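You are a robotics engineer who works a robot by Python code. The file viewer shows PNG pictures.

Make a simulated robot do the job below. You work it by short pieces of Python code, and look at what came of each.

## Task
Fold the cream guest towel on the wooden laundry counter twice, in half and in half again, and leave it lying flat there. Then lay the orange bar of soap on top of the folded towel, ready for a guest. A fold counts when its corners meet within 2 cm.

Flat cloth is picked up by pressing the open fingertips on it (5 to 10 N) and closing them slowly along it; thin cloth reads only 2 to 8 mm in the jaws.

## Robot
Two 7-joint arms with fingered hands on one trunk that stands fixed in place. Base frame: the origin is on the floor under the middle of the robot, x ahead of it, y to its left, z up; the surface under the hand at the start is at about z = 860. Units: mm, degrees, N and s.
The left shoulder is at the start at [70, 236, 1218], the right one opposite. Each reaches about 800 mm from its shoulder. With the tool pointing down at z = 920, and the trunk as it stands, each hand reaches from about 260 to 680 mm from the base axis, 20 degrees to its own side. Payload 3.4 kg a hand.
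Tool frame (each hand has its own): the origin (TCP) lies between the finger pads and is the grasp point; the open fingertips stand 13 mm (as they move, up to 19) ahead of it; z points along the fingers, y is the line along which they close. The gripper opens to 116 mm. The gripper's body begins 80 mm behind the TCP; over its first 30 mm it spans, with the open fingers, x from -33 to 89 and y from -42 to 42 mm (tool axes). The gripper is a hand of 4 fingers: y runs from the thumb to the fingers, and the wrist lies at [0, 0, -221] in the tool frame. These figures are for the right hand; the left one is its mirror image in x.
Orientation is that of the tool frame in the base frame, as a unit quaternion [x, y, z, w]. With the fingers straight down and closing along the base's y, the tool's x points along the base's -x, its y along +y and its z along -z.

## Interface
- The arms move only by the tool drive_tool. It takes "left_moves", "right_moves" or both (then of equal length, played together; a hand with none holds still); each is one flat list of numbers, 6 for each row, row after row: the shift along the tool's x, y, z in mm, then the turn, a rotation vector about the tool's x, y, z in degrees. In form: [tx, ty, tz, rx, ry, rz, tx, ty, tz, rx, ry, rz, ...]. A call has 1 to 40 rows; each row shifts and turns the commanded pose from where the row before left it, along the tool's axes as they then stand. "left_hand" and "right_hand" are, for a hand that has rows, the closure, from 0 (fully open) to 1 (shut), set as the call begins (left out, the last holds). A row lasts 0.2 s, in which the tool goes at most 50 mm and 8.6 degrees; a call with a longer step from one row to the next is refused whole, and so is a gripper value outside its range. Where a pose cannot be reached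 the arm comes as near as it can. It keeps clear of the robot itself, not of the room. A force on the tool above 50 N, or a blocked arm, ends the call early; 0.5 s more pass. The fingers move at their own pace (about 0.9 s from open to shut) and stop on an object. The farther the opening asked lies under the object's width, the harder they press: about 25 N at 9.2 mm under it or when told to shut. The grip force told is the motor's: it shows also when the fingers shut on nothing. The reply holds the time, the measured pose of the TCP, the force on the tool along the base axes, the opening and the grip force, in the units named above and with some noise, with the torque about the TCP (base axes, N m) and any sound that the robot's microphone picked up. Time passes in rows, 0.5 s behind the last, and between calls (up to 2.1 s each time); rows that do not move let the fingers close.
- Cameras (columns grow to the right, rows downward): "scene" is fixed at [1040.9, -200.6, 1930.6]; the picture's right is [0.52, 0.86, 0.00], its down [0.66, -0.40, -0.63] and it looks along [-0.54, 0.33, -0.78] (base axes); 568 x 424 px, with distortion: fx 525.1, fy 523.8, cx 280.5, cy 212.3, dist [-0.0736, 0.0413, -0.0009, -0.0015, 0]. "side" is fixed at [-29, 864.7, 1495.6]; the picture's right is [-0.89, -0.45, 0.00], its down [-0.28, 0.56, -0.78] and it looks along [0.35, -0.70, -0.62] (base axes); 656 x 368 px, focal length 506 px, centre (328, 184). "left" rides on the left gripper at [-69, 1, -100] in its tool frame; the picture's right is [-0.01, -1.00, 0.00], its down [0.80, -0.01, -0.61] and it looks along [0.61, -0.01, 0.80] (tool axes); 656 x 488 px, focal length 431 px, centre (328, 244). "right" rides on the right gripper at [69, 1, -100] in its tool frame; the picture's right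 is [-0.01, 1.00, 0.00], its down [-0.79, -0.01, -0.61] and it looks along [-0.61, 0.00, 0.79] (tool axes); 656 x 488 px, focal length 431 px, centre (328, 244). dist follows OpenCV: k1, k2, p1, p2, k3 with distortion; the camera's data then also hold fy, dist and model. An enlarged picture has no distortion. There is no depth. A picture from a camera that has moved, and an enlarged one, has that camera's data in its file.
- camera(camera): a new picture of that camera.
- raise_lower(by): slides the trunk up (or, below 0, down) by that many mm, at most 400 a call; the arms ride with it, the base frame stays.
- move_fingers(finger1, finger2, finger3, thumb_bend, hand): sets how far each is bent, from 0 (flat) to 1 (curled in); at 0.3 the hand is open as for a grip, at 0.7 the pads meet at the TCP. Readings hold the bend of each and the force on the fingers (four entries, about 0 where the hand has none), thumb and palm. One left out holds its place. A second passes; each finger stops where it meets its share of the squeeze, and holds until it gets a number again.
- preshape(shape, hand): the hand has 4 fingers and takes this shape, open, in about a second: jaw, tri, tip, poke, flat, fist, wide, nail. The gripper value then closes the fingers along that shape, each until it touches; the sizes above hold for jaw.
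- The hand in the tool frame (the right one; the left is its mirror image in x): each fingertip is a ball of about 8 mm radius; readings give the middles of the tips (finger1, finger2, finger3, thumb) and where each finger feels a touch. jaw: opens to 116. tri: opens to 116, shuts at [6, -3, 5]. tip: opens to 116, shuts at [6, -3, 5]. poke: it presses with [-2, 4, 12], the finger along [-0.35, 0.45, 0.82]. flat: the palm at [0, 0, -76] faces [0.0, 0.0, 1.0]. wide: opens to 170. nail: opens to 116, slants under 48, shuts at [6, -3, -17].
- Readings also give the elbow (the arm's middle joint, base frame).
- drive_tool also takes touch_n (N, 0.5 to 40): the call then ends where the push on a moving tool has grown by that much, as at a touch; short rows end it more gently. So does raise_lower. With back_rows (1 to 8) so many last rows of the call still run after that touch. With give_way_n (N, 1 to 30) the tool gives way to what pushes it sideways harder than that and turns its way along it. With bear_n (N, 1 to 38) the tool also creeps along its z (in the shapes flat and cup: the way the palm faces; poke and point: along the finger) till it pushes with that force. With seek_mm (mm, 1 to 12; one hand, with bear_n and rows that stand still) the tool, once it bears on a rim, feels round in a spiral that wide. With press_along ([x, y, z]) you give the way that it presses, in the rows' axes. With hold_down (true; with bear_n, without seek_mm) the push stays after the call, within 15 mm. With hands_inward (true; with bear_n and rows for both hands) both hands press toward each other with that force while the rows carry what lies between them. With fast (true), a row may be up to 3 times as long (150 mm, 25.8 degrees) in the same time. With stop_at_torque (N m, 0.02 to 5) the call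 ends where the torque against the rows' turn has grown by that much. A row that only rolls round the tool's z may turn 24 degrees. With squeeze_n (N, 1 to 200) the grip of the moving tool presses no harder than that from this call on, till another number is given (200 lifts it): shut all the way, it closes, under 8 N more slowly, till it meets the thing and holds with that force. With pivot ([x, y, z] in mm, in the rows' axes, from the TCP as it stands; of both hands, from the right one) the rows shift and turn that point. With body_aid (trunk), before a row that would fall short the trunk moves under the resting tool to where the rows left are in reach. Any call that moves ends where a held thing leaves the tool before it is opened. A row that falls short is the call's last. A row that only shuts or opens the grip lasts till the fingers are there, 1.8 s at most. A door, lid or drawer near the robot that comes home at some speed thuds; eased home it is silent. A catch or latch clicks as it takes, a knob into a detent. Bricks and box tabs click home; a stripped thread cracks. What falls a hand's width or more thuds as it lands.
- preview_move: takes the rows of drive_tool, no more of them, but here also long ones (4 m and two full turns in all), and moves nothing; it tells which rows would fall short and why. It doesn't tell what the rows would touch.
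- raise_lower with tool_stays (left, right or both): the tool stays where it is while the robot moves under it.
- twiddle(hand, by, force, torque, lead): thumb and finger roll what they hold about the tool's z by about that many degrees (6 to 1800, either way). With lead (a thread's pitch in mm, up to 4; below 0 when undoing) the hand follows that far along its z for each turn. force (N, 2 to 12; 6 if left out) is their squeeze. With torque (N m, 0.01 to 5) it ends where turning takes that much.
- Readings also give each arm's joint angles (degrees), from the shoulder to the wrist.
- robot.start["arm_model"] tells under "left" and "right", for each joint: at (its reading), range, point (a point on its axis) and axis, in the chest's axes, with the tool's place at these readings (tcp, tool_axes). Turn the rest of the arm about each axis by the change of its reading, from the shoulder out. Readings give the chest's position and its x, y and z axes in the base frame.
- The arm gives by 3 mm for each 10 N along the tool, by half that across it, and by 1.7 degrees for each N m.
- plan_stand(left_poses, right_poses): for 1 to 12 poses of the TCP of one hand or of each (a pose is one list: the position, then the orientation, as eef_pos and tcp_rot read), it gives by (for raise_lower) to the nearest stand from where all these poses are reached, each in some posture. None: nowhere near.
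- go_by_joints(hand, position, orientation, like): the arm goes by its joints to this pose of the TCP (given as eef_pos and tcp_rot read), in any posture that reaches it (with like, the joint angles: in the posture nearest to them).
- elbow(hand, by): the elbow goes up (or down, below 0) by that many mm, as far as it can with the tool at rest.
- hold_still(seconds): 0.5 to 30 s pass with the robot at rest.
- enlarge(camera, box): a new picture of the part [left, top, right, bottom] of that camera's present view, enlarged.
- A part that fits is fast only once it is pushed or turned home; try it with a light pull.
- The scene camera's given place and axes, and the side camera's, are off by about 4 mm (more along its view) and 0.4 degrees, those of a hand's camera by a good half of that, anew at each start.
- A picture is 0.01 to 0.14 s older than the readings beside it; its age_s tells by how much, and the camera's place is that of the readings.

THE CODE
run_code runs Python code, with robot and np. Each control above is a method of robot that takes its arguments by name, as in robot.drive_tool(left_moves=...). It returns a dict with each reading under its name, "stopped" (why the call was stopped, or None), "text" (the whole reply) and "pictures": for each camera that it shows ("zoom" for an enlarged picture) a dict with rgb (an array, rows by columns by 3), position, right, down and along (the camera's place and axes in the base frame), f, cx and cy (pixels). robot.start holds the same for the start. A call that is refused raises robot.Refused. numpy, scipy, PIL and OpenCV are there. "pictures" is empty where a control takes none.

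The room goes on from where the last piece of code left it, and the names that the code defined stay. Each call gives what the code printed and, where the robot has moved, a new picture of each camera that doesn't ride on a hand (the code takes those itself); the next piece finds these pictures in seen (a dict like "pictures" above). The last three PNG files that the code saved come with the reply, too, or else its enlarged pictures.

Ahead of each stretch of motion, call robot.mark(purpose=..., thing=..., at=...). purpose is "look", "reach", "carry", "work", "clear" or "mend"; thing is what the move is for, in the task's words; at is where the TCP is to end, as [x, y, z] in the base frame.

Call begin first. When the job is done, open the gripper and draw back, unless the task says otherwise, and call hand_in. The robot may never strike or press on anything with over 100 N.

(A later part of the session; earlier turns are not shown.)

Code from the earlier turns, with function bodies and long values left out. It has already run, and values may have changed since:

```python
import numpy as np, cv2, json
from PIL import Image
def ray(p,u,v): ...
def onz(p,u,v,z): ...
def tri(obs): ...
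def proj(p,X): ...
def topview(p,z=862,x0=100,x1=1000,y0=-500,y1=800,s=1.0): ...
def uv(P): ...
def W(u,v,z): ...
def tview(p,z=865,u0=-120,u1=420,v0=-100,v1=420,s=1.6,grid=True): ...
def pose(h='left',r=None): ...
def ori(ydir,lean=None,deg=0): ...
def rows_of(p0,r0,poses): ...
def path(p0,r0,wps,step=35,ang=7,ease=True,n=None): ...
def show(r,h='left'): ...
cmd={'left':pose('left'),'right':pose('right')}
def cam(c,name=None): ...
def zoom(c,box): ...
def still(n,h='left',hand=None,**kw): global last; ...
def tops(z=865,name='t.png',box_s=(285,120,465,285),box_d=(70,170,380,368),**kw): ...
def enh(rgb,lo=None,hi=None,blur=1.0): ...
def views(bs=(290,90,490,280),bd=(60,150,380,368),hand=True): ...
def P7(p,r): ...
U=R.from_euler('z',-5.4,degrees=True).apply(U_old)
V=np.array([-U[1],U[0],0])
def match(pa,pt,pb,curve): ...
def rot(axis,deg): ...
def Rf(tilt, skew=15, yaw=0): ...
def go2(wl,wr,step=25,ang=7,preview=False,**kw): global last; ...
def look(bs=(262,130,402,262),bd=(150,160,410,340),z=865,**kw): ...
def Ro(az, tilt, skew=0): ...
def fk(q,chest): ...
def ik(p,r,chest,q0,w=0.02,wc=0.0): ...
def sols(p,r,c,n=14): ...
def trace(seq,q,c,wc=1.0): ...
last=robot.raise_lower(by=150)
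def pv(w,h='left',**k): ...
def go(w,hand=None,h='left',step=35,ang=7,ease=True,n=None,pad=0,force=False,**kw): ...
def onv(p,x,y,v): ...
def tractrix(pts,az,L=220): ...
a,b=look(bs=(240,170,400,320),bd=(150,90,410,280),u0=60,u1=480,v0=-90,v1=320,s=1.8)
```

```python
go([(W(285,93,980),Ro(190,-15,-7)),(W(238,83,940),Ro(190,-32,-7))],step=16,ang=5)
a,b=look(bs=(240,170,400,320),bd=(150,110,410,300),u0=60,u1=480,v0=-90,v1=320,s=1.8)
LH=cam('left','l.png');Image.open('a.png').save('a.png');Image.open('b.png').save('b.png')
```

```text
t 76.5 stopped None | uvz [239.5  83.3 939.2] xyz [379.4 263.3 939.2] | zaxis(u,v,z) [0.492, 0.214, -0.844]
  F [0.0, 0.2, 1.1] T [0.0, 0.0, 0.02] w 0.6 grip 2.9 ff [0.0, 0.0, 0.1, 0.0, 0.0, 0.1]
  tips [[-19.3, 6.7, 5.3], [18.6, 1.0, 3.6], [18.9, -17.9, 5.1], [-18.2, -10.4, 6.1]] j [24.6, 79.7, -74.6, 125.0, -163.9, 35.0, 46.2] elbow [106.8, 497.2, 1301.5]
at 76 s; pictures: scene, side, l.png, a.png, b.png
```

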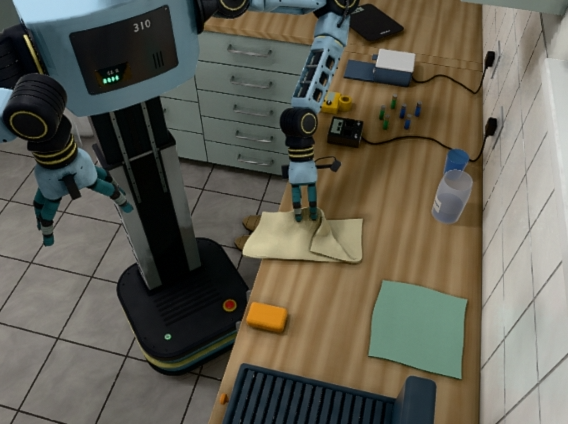

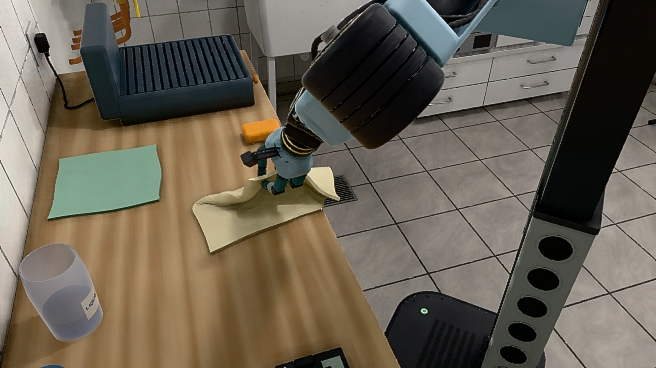

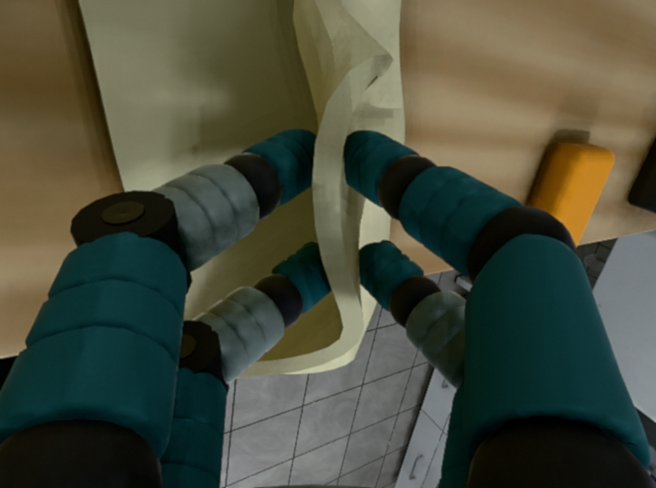

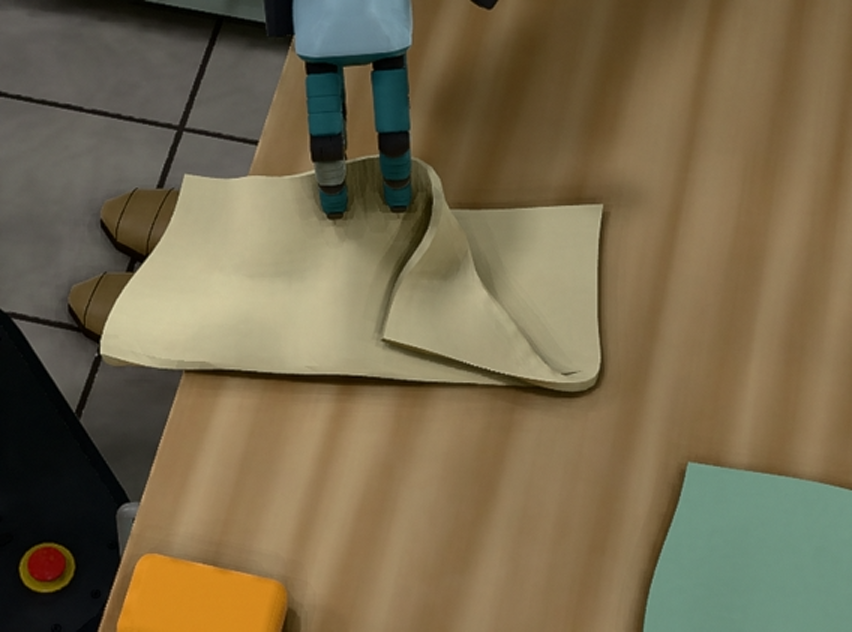

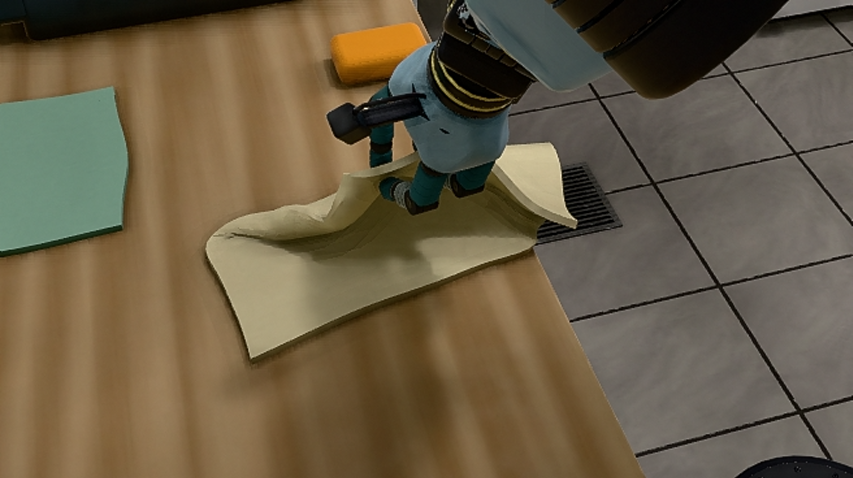

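```python
for pt in [(80,2),(100,90),(122,188)]: print('BC hand',uv(onz(LH,*pt,865)))
Image.fromarray(np.hstack([tview(q,865,u0=100,u1=400,v0=-90,v1=290,s=1.9) for q in (a,b,LH)])).save('t.png')
# a.png / b.png were enlarged by 1.5 and 1.3
def T2(pa,pb): 
    x,e=tri([(a,pa[0]/1.5,pa[1]/1.5),(b,pb[0]/1.3,pb[1]/1.3)]);return uv(x),round(e[0],1)
print('A',T2((185,175),(575,222)),'C',T2((603,205),(252,357)),'fold front end',T2((103,355),(552,143)))
p,q=pose();print([uv(p+q.apply(t)) for t in last['left_fingertips']])
for w in ([(W(216,78,895),Ro(191,-50,-5)),(W(196,190,893),Ro(193,-50,0))],[(W(216,78,895),Ro(191,-42,-5)),(W(196,190,893),Ro(193,-42,0)),(W(150,180,930),Ro(193,-42,0))]): print(pv(w))
```

```text
BC hand [187.  127.7 865. ]
BC hand [190.9 102.6 865. ]
BC hand [196.3  68.4 865. ]
A (array([212.4, -29.4, 879.2]), 0.0) C (array([163.6, 223.3, 865.6]), 2.4) fold front end (array([338.9, -50.3, 857.4]), 4.0)
[array([231.8, 102.1, 933.2]), array([244.8,  66. , 933.7]), array([261.5,  68.8, 942.3]), array([246.8, 103.7, 941.4])]
every row is in reach
every row is in reach
at 76 s; pictures: scene, side, t.png
```

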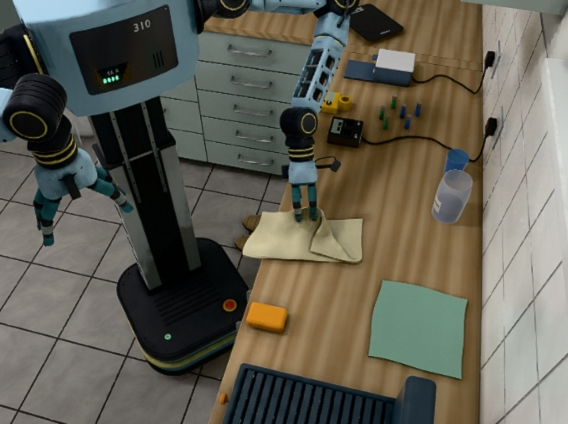

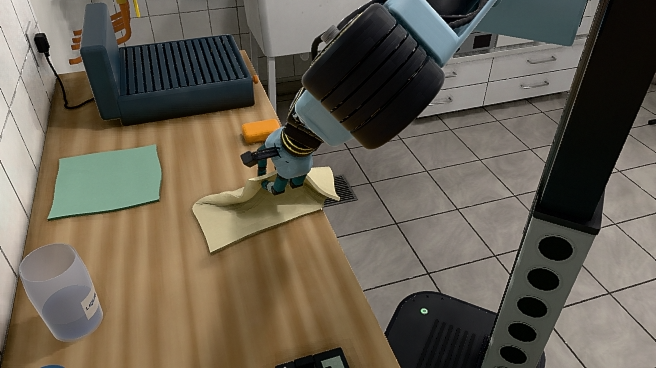

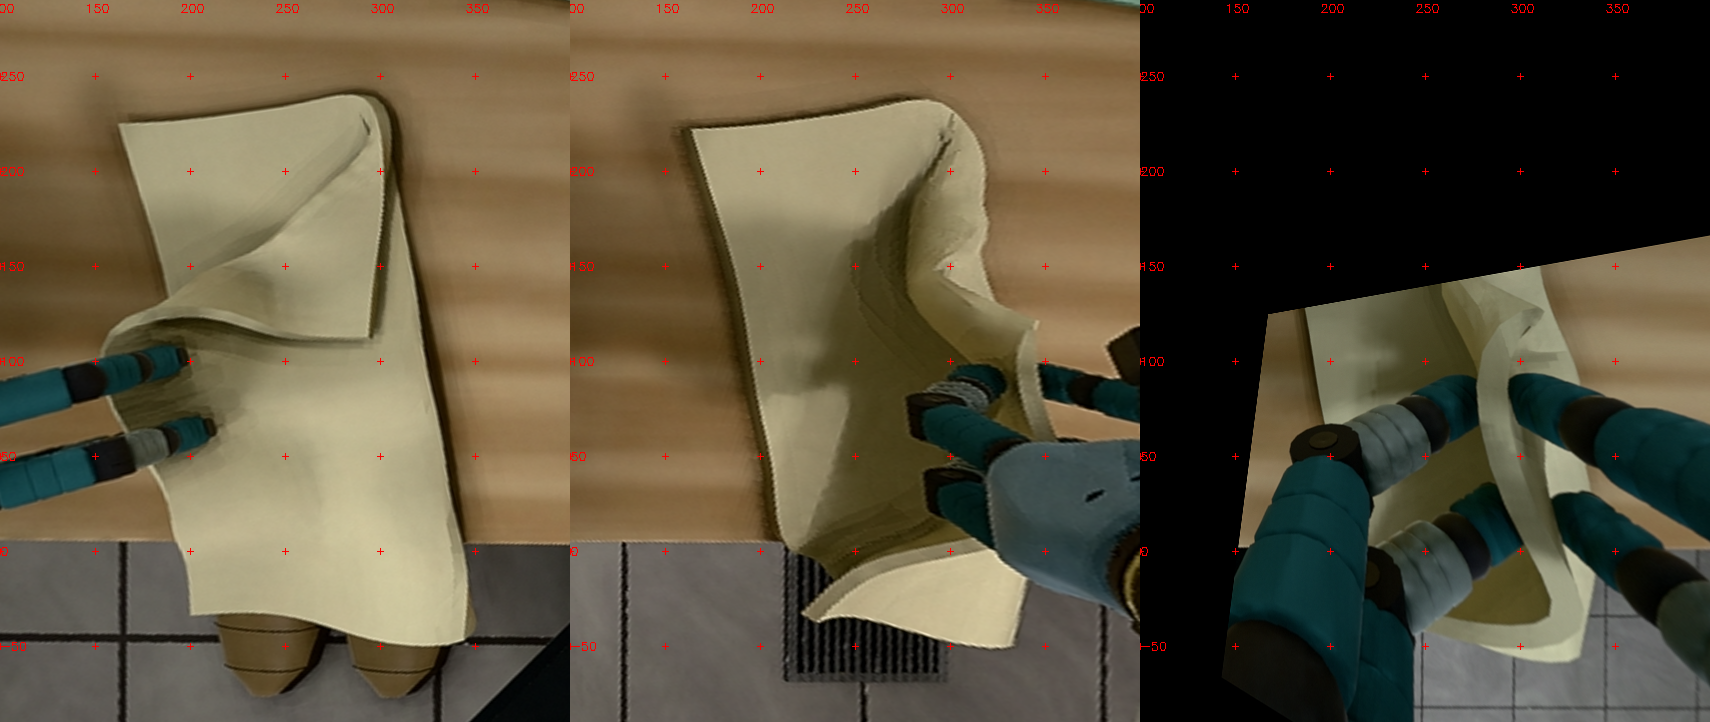

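```python
go([(W(222,79,912),Ro(190,-43,-6)),(W(213,77,895),Ro(190,-50,-3))],step=12,ang=4)
def look3(z=870,bs=(235,185,385,290),bd=(160,130,380,280),**kw):
    a=zoom('scene',bs);b=zoom('side',bd);l=cam('left','l.png')
    Image.fromarray(cv2.resize(a['rgb'],None,fx=1.5,fy=1.5,interpolation=cv2.INTER_CUBIC)).save('a.png')
    kw={**dict(u0=100,u1=400,v0=-90,v1=290,s=1.9),**kw}
    Image.fromarray(np.hstack([tview(q,z,**kw) for q in (a,b,l)])).save('t.png');return a,b,l
a,b,LH=look3()
```

```text
t 78.3 stopped None | uvz [213.   76.9 894.5] xyz [356.1 277.4 894.5] | zaxis(u,v,z) [0.744, 0.185, -0.642]
  F [0.1, -0.3, 0.1] T [-0.02, 0.01, -0.02] w 0.0 grip 3.5 ff [0.0, 0.1, 0.0, 0.1, 0.0, 0.0]
  tips [[-19.3, 6.2, 5.3], [18.6, 1.0, 3.6], [18.9, -17.9, 5.1], [-18.2, -10.4, 6.1]] j [-37.6, 60.0, -16.2, 109.6, -160.3, 3.3, 15.6] elbow [4.8, 468.4, 1236.1]
at 78 s; pictures: scene, side, l.png, a.png, t.png
```

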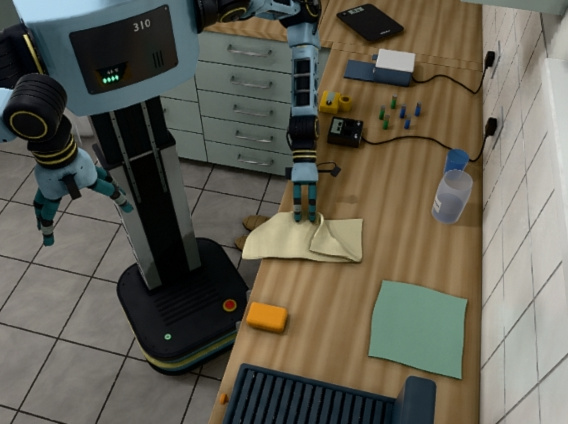

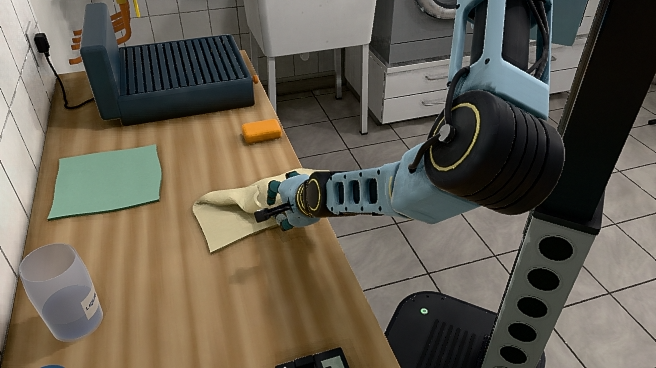

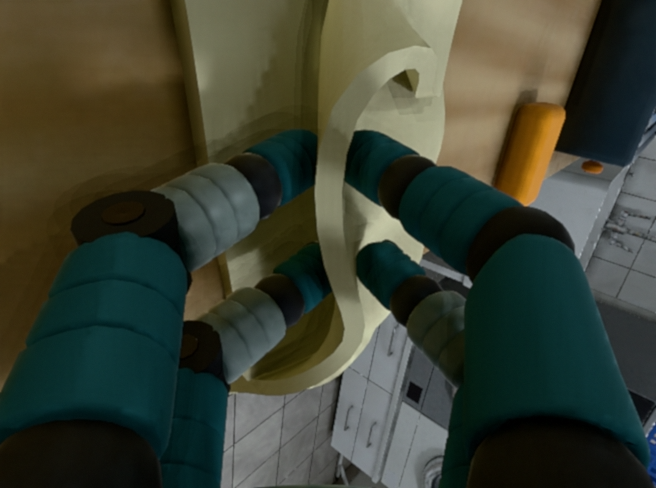

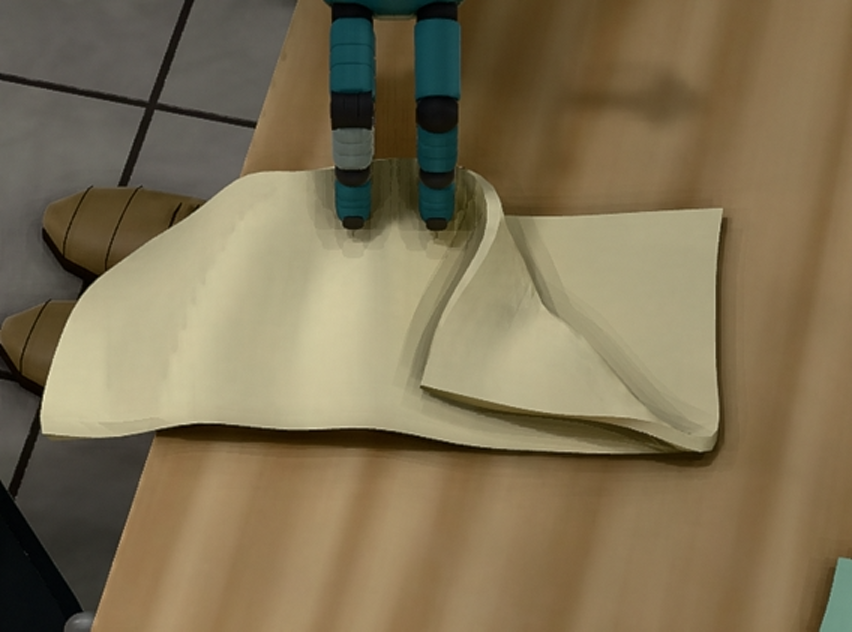

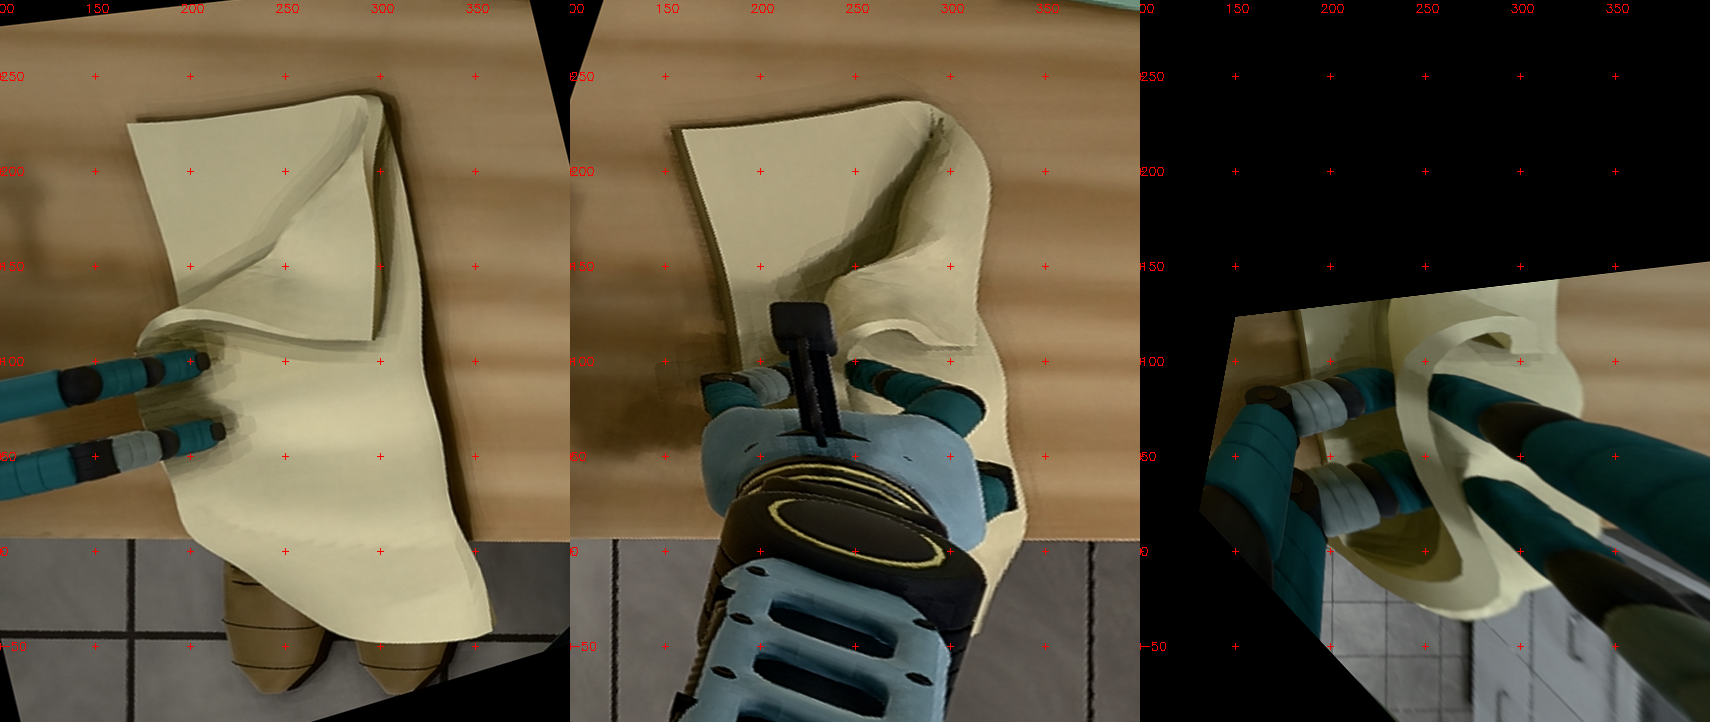

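```python
robot.mark(purpose='work',thing='cream guest towel',at=W(198,190,895).tolist())
q=Ro(191,-50,0)
go([(W(219,84,895),Ro(190.5,-50,-2)),(W(213,140,895),q)],hand=0.87,step=12,ang=4)
a,b,LH=look3()
```

```text
t 81.1 stopped None | uvz [213.7 141.2 893.7] xyz [401.8 322.6 893.7] | zaxis(u,v,z) [0.751, 0.153, -0.643]
  F [-0.3, 0.0, -0.1] T [-0.01, 0.01, 0.0] w 16.2 grip 0.1 ff [0.0, 0.0, 0.1, 0.0, 0.0, 0.0]
  tips [[-19.1, 15.6, 5.7], [19.0, 16.4, 4.8], [18.8, -16.0, 4.9], [-18.8, -15.7, 3.5]] j [-5.7, 74.1, -48.8, 98.6, -137.5, -7.8, 10.7] elbow [79.0, 494.3, 1271.6]
at 81 s; pictures: scene, side, l.png, a.png, t.png
```

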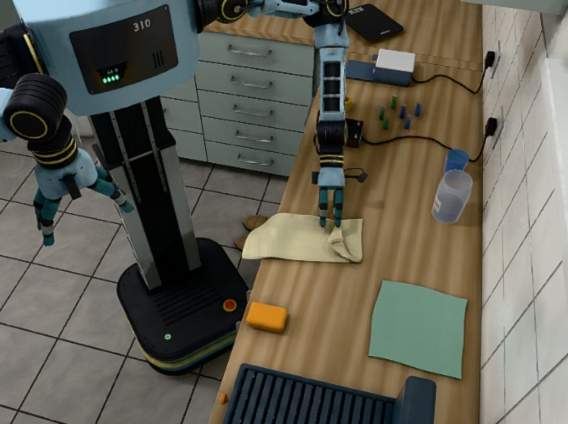

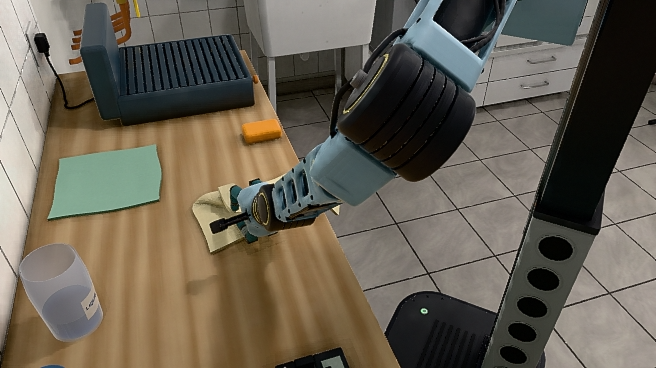

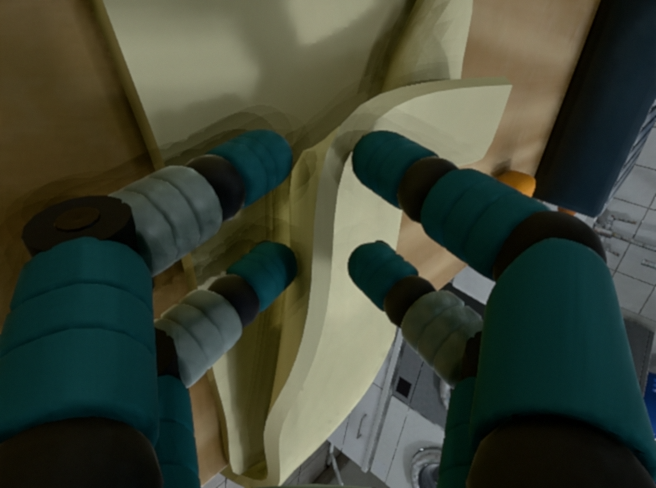

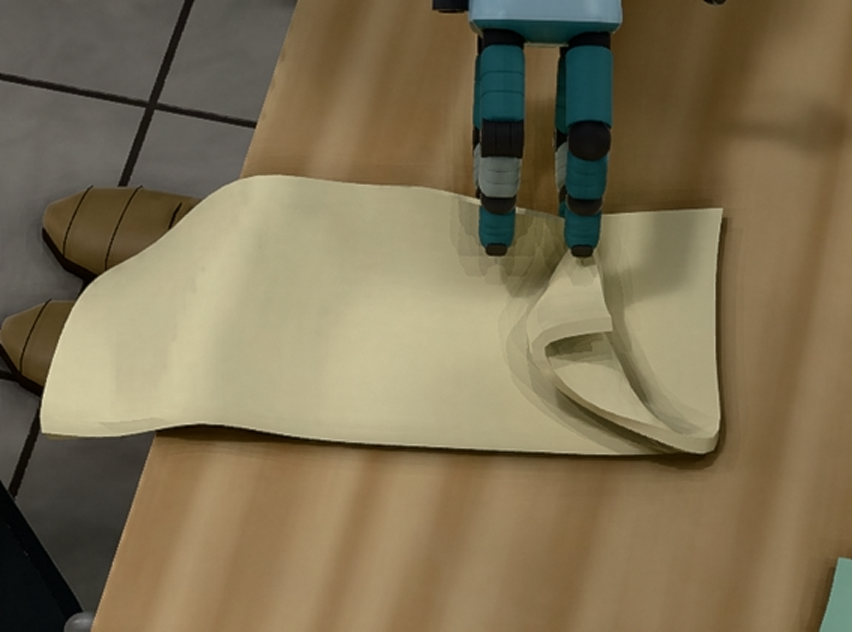

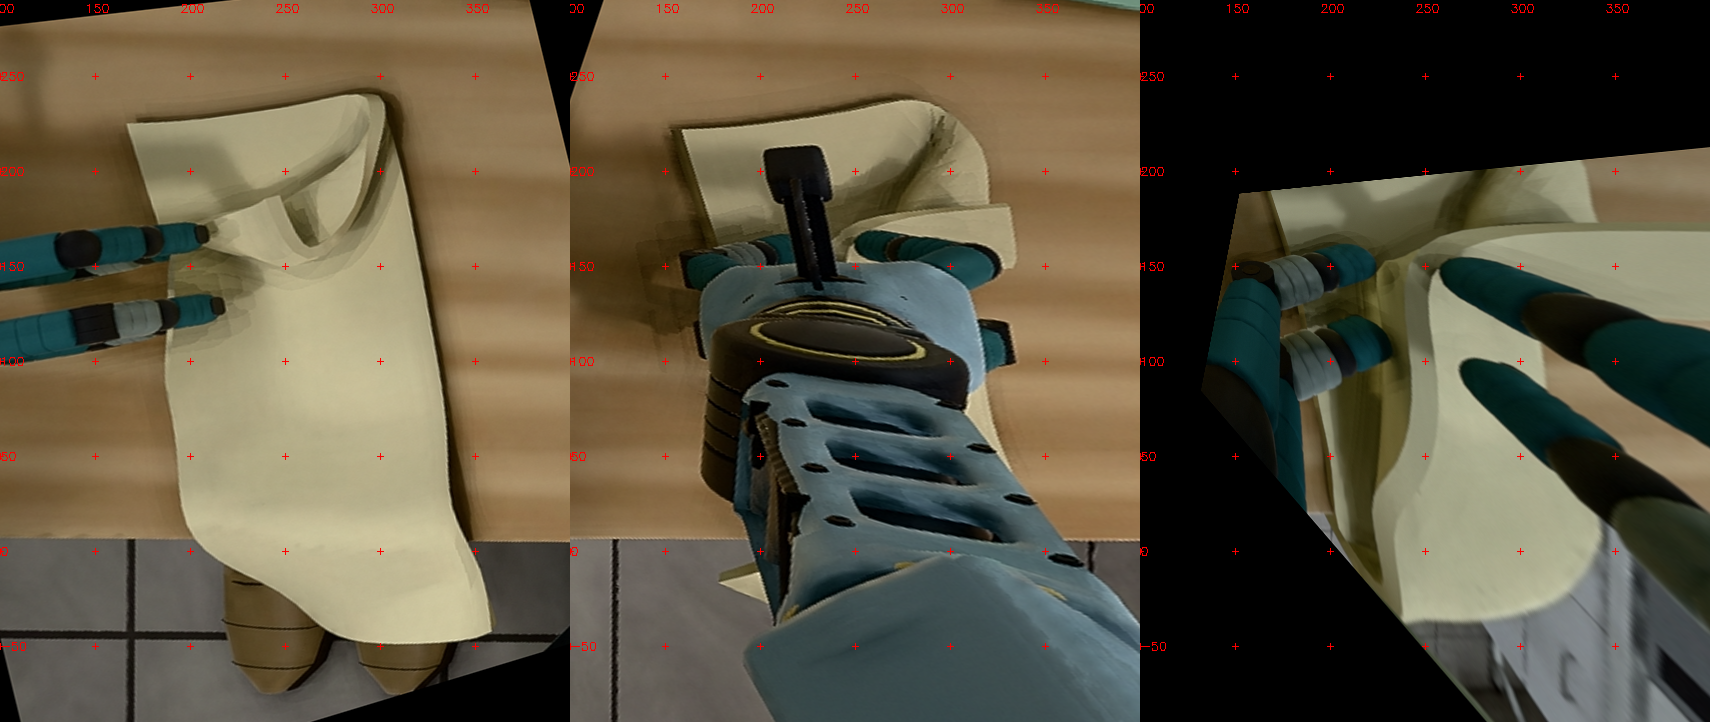

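```python
go([(W(209,188,894.5),q)],step=12,ang=4)
a,b,LH=look3()
```

```text
t 83.1 stopped None | uvz [209.7 188.8 895. ] xyz [432.4 359.2 895. ] | zaxis(u,v,z) [0.751, 0.153, -0.643]
  F [-0.2, 0.4, -0.8] T [0.04, -0.01, 0.0] w 16.2 grip 0.1 ff [0.0, 0.0, 0.2, 0.0, 0.0, 0.1]
  tips [[-19.1, 15.6, 5.7], [19.0, 16.4, 4.8], [18.8, -16.0, 4.9], [-18.8, -15.7, 3.5]] j [23.6, 75.9, -78.3, 89.8, -145.5, -14.3, 26.3] elbow [112.3, 494.9, 1284.6]
at 84 s; pictures: scene, side, l.png, a.png, t.png
```

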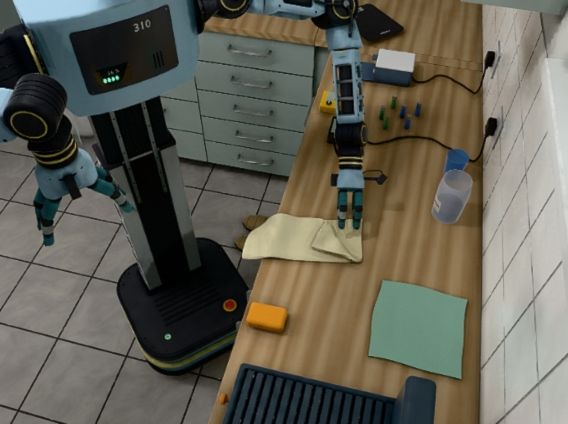

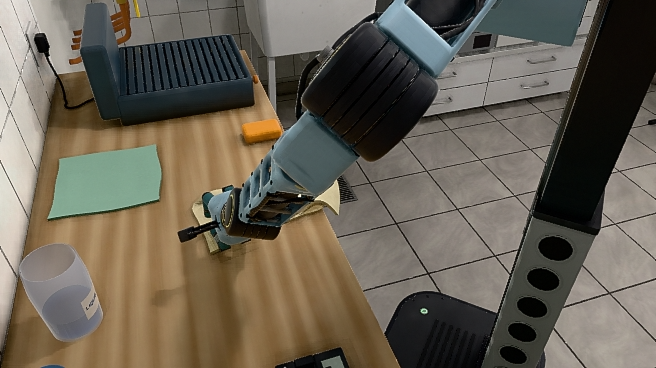

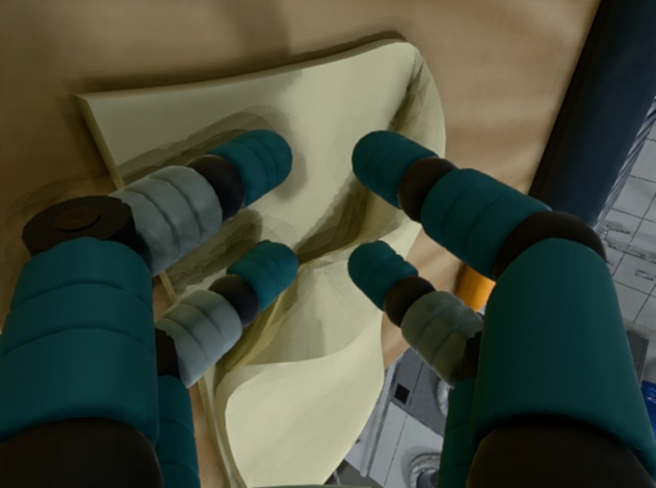

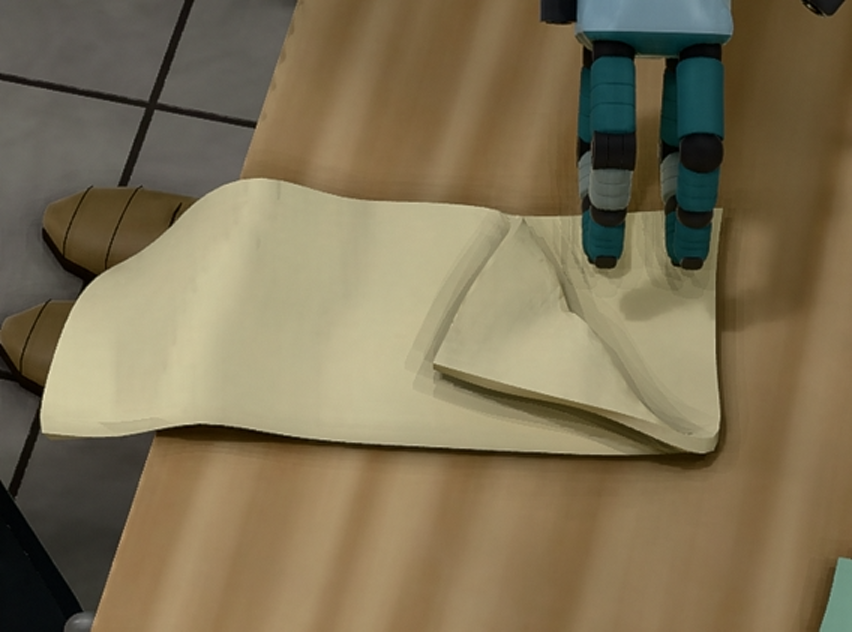

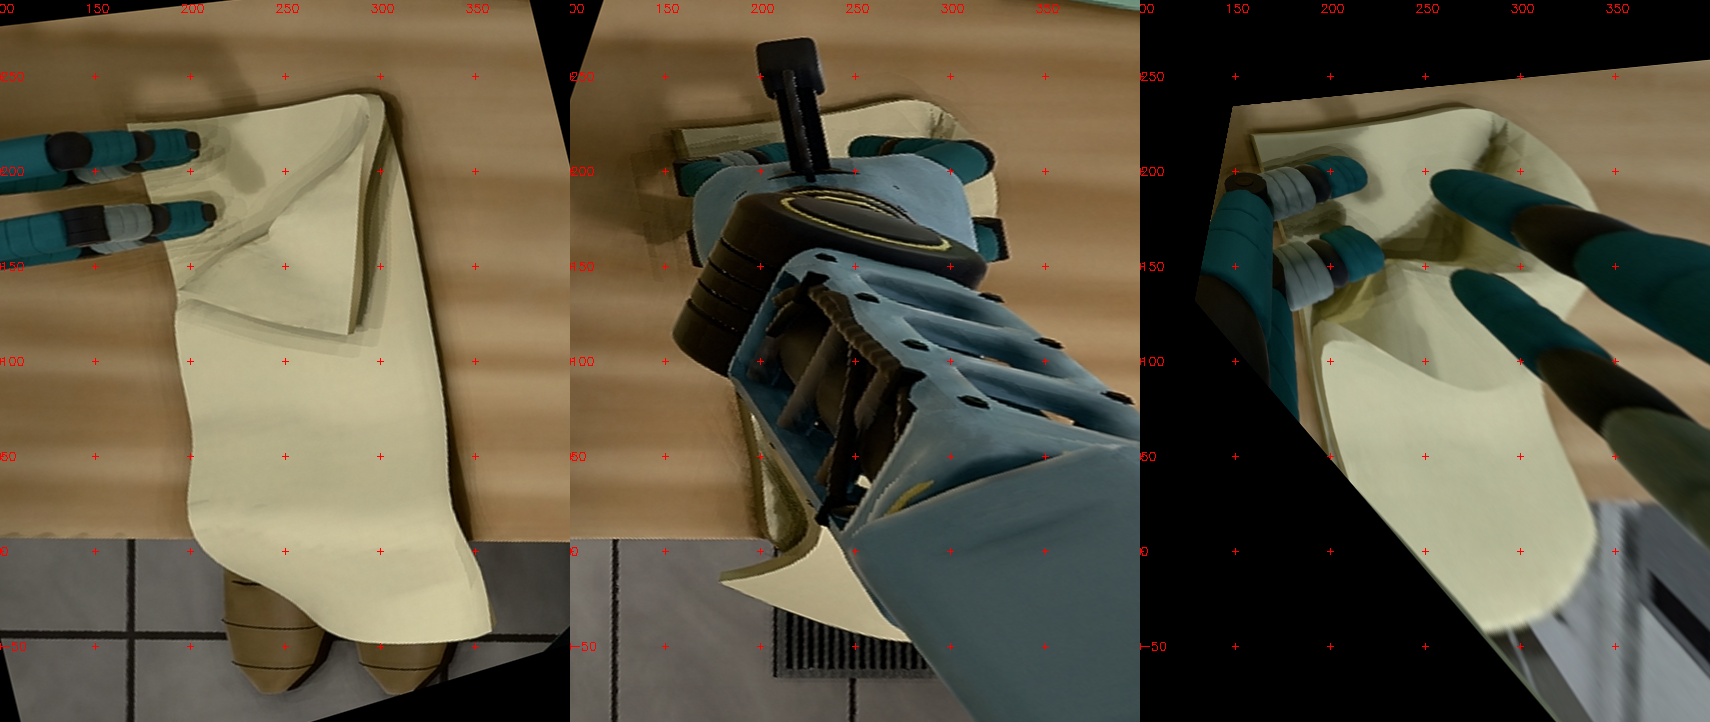

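```python
a=zoom('scene',[300,212,372,268]);Image.fromarray(cv2.resize(a['rgb'],None,fx=1.6,fy=1.6,interpolation=cv2.INTER_CUBIC)).save('a.png')
c=zoom('left',[170,170,450,488]);Image.fromarray(cv2.resize(c['rgb'],None,fx=1.5,fy=1.5,interpolation=cv2.INTER_CUBIC)).save('l.png');print(c['rgb'].shape)
```

```text
(488, 656, 3)
at 84 s; pictures: a.png, l.png
```

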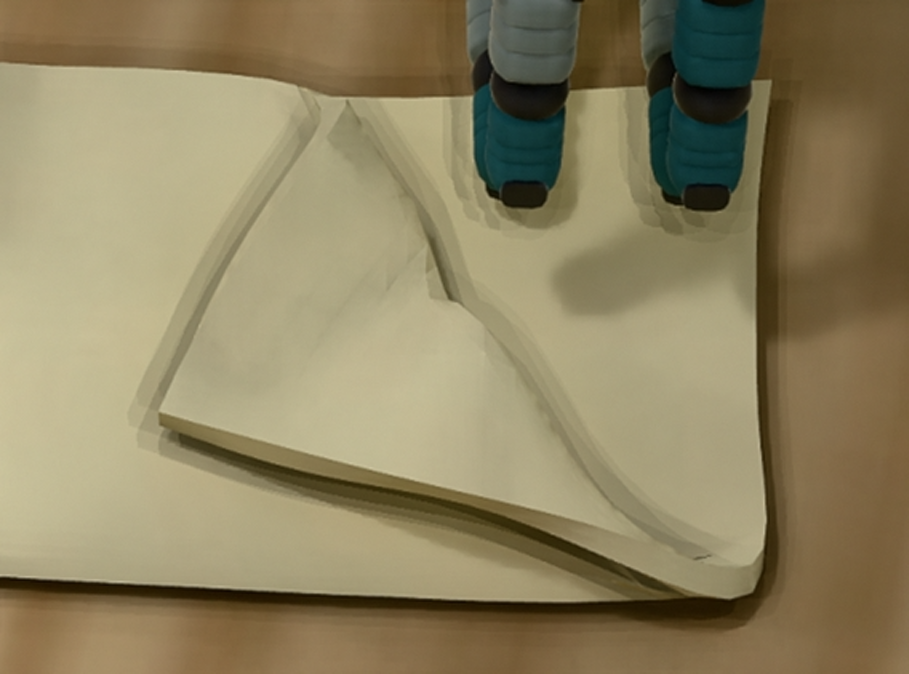

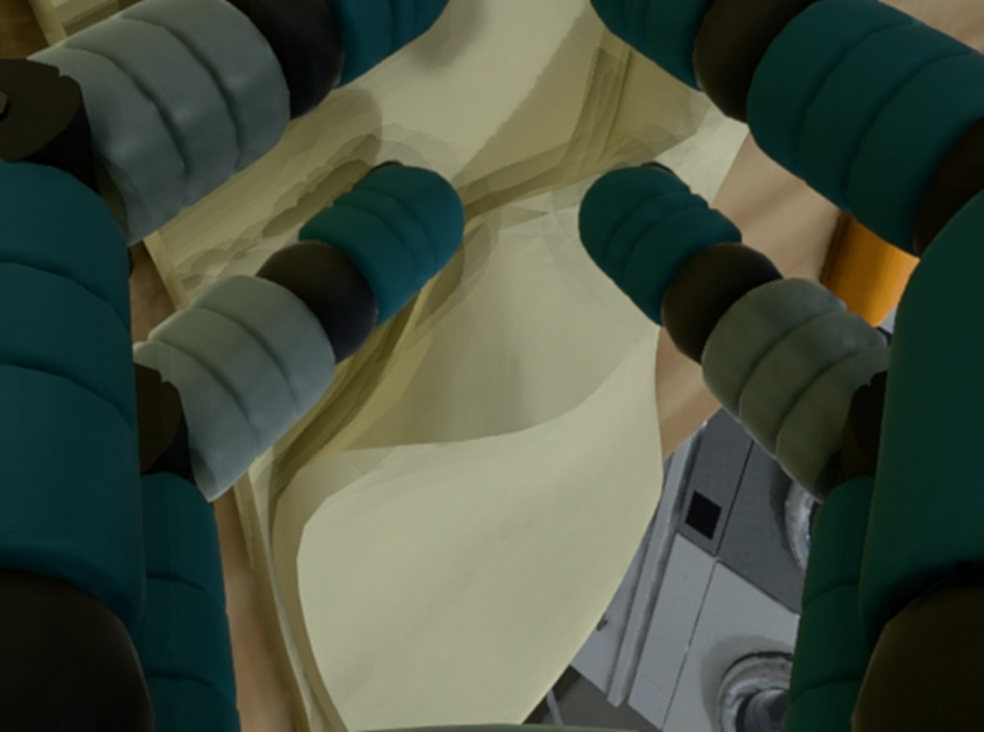

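```python
cur=np.array([(330,100),(300,150),(270,197),(240,245),(212,295),(186,352),(160,414)])/1.6
for pt in [(320,452),(400,446),(480,438),(540,424),(590,392),(620,362),(648,325)]:
    print(pt,match(c,(pt[0]/1.5,pt[1]/1.5),a,cur))
# main fold silhouette seen by the hand camera vs scene
print('top rim', [match(c,(x/1.5,y/1.5),a,np.array([(300,88),(200,72),(100,66),(0,63)])/1.6)[:2] for x,y in [(300,560),(302,620),(320,680)]])
print([uv(onz(a,x/1.6,y/1.6,z)) for x,y,z in [(162,414,880),(300,450,884),(450,490,884),(600,530,882),(300,592,866),(600,603,866),(100,582,866)]])
```

```text
(320, 452) (array([195.8, 132. , 874.5]), 2.7, array([206.2,  62.5]))
(400, 446) (array([203.4, 133.2, 883.3]), 2.0, array([206.2,  62.5]))
(480, 438) (array([211.2, 134.6, 892. ]), 1.0, array([206.2,  62.5]))
(540, 424) (array([218.2, 135.5, 897.7]), 0.0, array([204.4,  65.6]))
(590, 392) (array([234.6, 130.8, 896. ]), 0.0, array([181. , 103.9]))
(620, 362) (array([251.6, 124.9, 891.6]), 0.0, array([153.2, 148. ]))
(648, 325) (array([272.1, 119.3, 885.6]), 0.0, array([123.5, 204.2]))
top rim [(array([195.2, 102. , 871.1]), 0.0), (array([197.1,  84. , 869.9]), 0.0), (array([201.6,  62.8, 870.2]), 0.0)]
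[array([291.6, 116. , 880. ]), array([296.6, 145.5, 884. ]), array([299.1, 176.8, 884. ]), array([300.2, 207.9, 882. ]), array([318.5, 150.8, 866. ]), array([306.7, 210.5, 866. ]), array([325.7, 110.8, 866. ])]
at 84 s; pictures: none, as the robot has not moved
```

```python
d75=np.cos(np.radians(76))*U+np.sin(np.radians(76))*V
Rq=Ro(76,47)
G0=W(252,146,903.5)
wa=[(W(205,175,930),Ro(178,-32)),(W(222,130,945),Ro(133,5)),(G0-42*d75+[0,0,8],Ro(85,41)),(G0-30*d75+[0,0,1],Rq)]
wb=[(G0,Rq),(W(224,166,918),Ro(133,0)),(W(192,182,893),Ro(191,-45))]
print(pv(wa));print(pv(wa+wb))
```

```text
left hand would fall short: row 4, 5, 6, 7, 8, 9, 10, 11, 12, 13, 14 (row 4: joint 3, 5 at its end (1 is at the shoulder); short by 9.0 mm and 7.0 degrees; another posture of the arm reaches the last pose; with body_aid the robot looks for a place from which the rows are in reach)
Traceback (most recent call last):
  File "code53", line 7, in <module>
    print(pv(wa));print(pv(wa+wb))
                        ~~^^^^^^^
  File "code37", line 5, in pv
    return robot.preview_move(**{h+'_moves':rows_of(*cmd[h],path(*cmd[h],w,**k))})['text'].split('\n')[0]
           ~~~~~~~~~~~~~~~~~~^^^^^^^^^^^^^^^^^^^^^^^^^^^^^^^^^^^^^^^^^^^^^^^^^^^^^
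Refused: moves must be a list of 6 to 240 entries
at 84 s; pictures: scene, side
```

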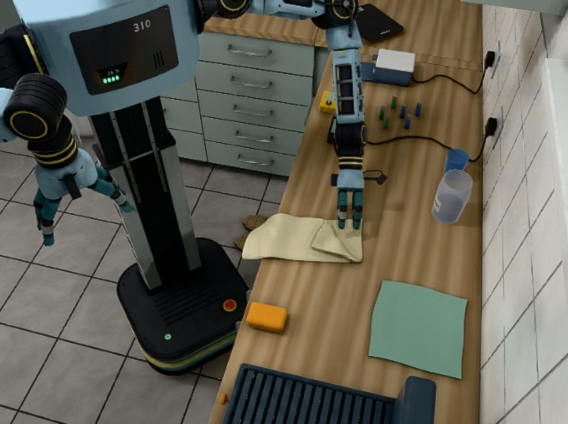

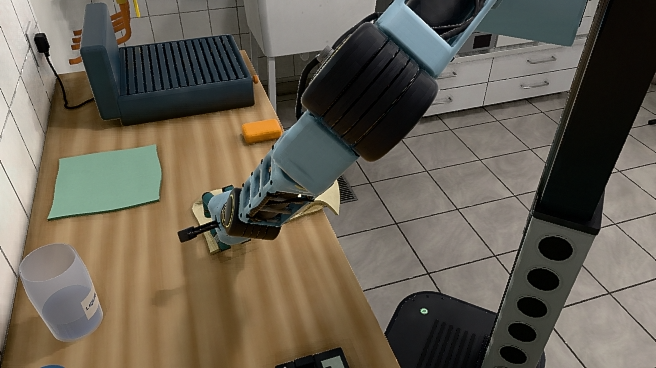

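```python
ch=np.array(last['chest position']);q0=np.array(last['left_joint angles'])
Ppre=G0-42*d75+[0,0,10];Rpre=Ro(80,44)
for q in sols(Ppre,Rpre,ch,16): print(q,fk(q,ch)[2][3])
q1,e=ik(Ppre,Rpre,ch,np.array([50,30,-120,105,-150,95,-30.]),w=0.05,wc=1.0);print(q1,e)
for s in np.linspace(0,1,9):
    p_,r_,_=fk(q0+(q1-q0)*s,ch);z_=r_.as_matrix()[:,2];print(round(s,2),uv(p_),np.round([z_@U,z_@V,z_[2]],2).tolist())
```

```text
[-19.6  24.7 -24.4 114.8 -29.4 -71.1  75.2] [  10.   338.5 1120.2]
[  78.4   38.3 -141.9  114.9 -164.    81.1  -30.2] [ 286.6  390.1 1300.7]
[ -25.1    9.6  -14.   114.9  144.9   63.3 -118.2] [ -19.2  273.6 1110.5]
[  78.3   38.3 -141.7  114.9 -164.    81.2  -30.3] 0.14609645957511952
0.0 [209.9 186.6 897. ] [0.75, 0.16, -0.64]
0.12 [231.4 142.2 864.2] [0.66, 0.09, -0.74]
0.25 [247.  102.  842.2] [0.56, 0.05, -0.83]
0.38 [255.4  70.7 829.9] [0.45, 0.05, -0.89]
0.5 [257.2  51.7 826.7] [0.33, 0.1, -0.94]
0.62 [254.4  46.8 832.4] [0.23, 0.2, -0.95]
0.75 [249.4  56.  847.9] [0.16, 0.34, -0.93]
0.88 [244.7  76.8 874.5] [0.12, 0.51, -0.85]
1.0 [241.9 105.2 913.5] [0.12, 0.68, -0.72]
at 84 s; pictures: none, as the robot has not moved
```

```python
def pvl(w,h='left',step=49,ang=8.4):
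    # coarse preview for long chains
    ps=path(*cmd[h],w,step,ang,ease=False)
    if len(ps)>40: ps=[ps[int(i)] for i in np.linspace(0,len(ps)-1,40)]
    return robot.preview_move(**{h+'_moves':rows_of(*cmd[h],ps)})['text'].split('\n')[0]
Rq=Ro(256,-47)
wa=[(W(205,180,930),Ro(203,-49)),(W(222,125,935),Ro(235,-48)),(G0-42*d75+[0,0,8],Ro(252,-47)),(G0-30*d75+[0,0,1],Rq)]
print(pv(wa))
for endt in (45,30,15,0):
    wb=[(G0,Rq),(W(226,164,918),Ro(313,(endt-47)/2)),(W(192,182,893),Ro(371,endt))]
    print(endt,pvl(wa+wb))
q=q0.copy();p_,r_=cmd['left']
for P_,R_ in wa+[(G0,Rq),(W(226,164,918),Ro(313,-8)),(W(192,182,893),Ro(371,30))]:
    for pp,rr in path(p_,r_,[(P_,R_)],ease=False): q,e=ik(pp,rr,ch,q,w=0.05,wc=1.0)
    p_,r_=P_,R_;print(uv(P_),q,round(e,1),fk(q,ch)[2][3])
```

```text
every row is in reach
45 every row is in reach
30 every row is in reach
15 every row is in reach
0 every row is in reach
[205. 180. 930.] [ 15.7  82.9 -70.5 104.7 -69.  -11.4 -41.5] 0.8 [  95.7  502.6 1312.3]
[222. 125. 935.] [ 18.   72.2 -77.  121.9 -20.6 -57.8 -73.4] 0.0 [ 110.4  486.4 1265.2]
[241.8 105.2 911.5] [ 17.3  55.7 -74.8 115.6 -15.8 -77.4 -70.7] 0.0 [ 130.3  445.1 1201.4]
[244.7 116.9 904.5] [ 18.   53.  -73.4 111.9 -14.1 -78.7 -69.8] 0.0 [ 135.7  436.6 1193.2]
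[252.  146.  903.5] [ 20.2  53.3 -71.9 108.2 -11.3 -74.7 -71.6] 0.0 [ 142.7  437.6 1197.2]
[226. 164. 918.] [ 23.5  51.8 -45.5  96.2  46.5 -84.2 -58.7] 0.0 [ 162.5  436.9 1206.2]
[192. 182. 893.] [-14.   65.2 -19.9  96.9  73.4 -33.9 -27.8] 0.0 [  66.4  478.7 1241.5]
at 84 s; pictures: scene, side
```

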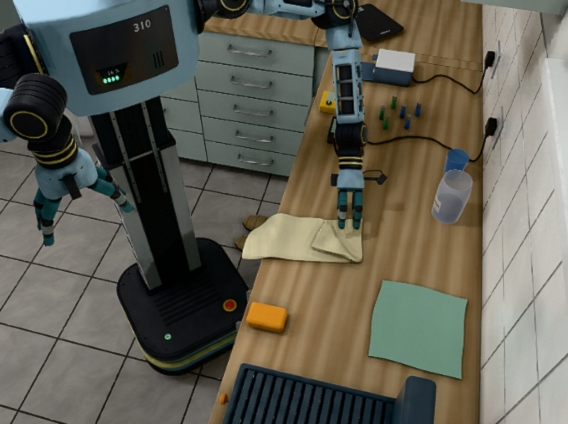

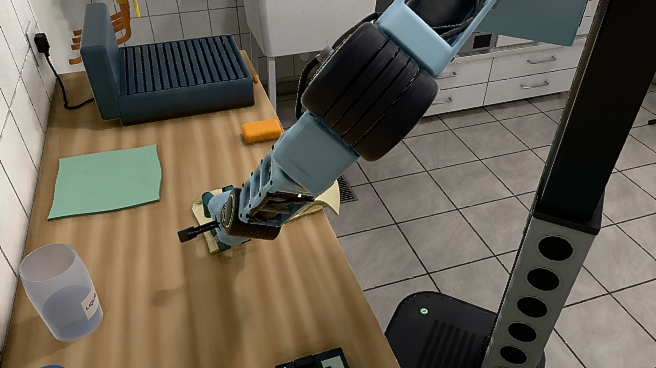

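```python
G0=W(252,146,901.5)
robot.mark(purpose='mend',thing='cream guest towel',at=G0.tolist())
wa=[(W(206,182,928),Ro(201,-49)),(W(222,125,935),Ro(235,-48)),(G0-42*d75+[0,0,10],Ro(252,-47)),(G0-32*d75+[0,0,2],Rq)]
go(wa,hand=0.75,step=25,ang=7)
p,q=pose();print([uv(p+q.apply(t)) for t in last['left_fingertips']])
a,b,LH=look3(z=880)
```

```text
t 88.4 stopped None | uvz [245.4 114.9 903.4] xyz [405.8 281.6 903.4] | zaxis(u,v,z) [0.176, 0.71, -0.681]
  F [0.8, 0.2, 0.9] T [0.0, -0.02, -0.02] w 29.9 grip 0.1 ff [0.0, 0.1, 0.1, 0.0, 0.1, 0.1]
  tips [[-19.0, 23.5, 4.9], [18.5, 23.8, 4.2], [18.5, -22.6, 5.5], [-19.3, -22.9, 4.5]] j [13.0, 51.4, -68.1, 111.8, -16.6, -78.5, -72.3] elbow [122.9, 433.2, 1185.1]
[array([223.9, 107.4, 882.9]), array([260.1,  97.7, 883.1]), array([268. , 129.3, 916.2]), array([231.2, 137.9, 917.1])]
at 88 s; pictures: scene, side, l.png, a.png, t.png
```

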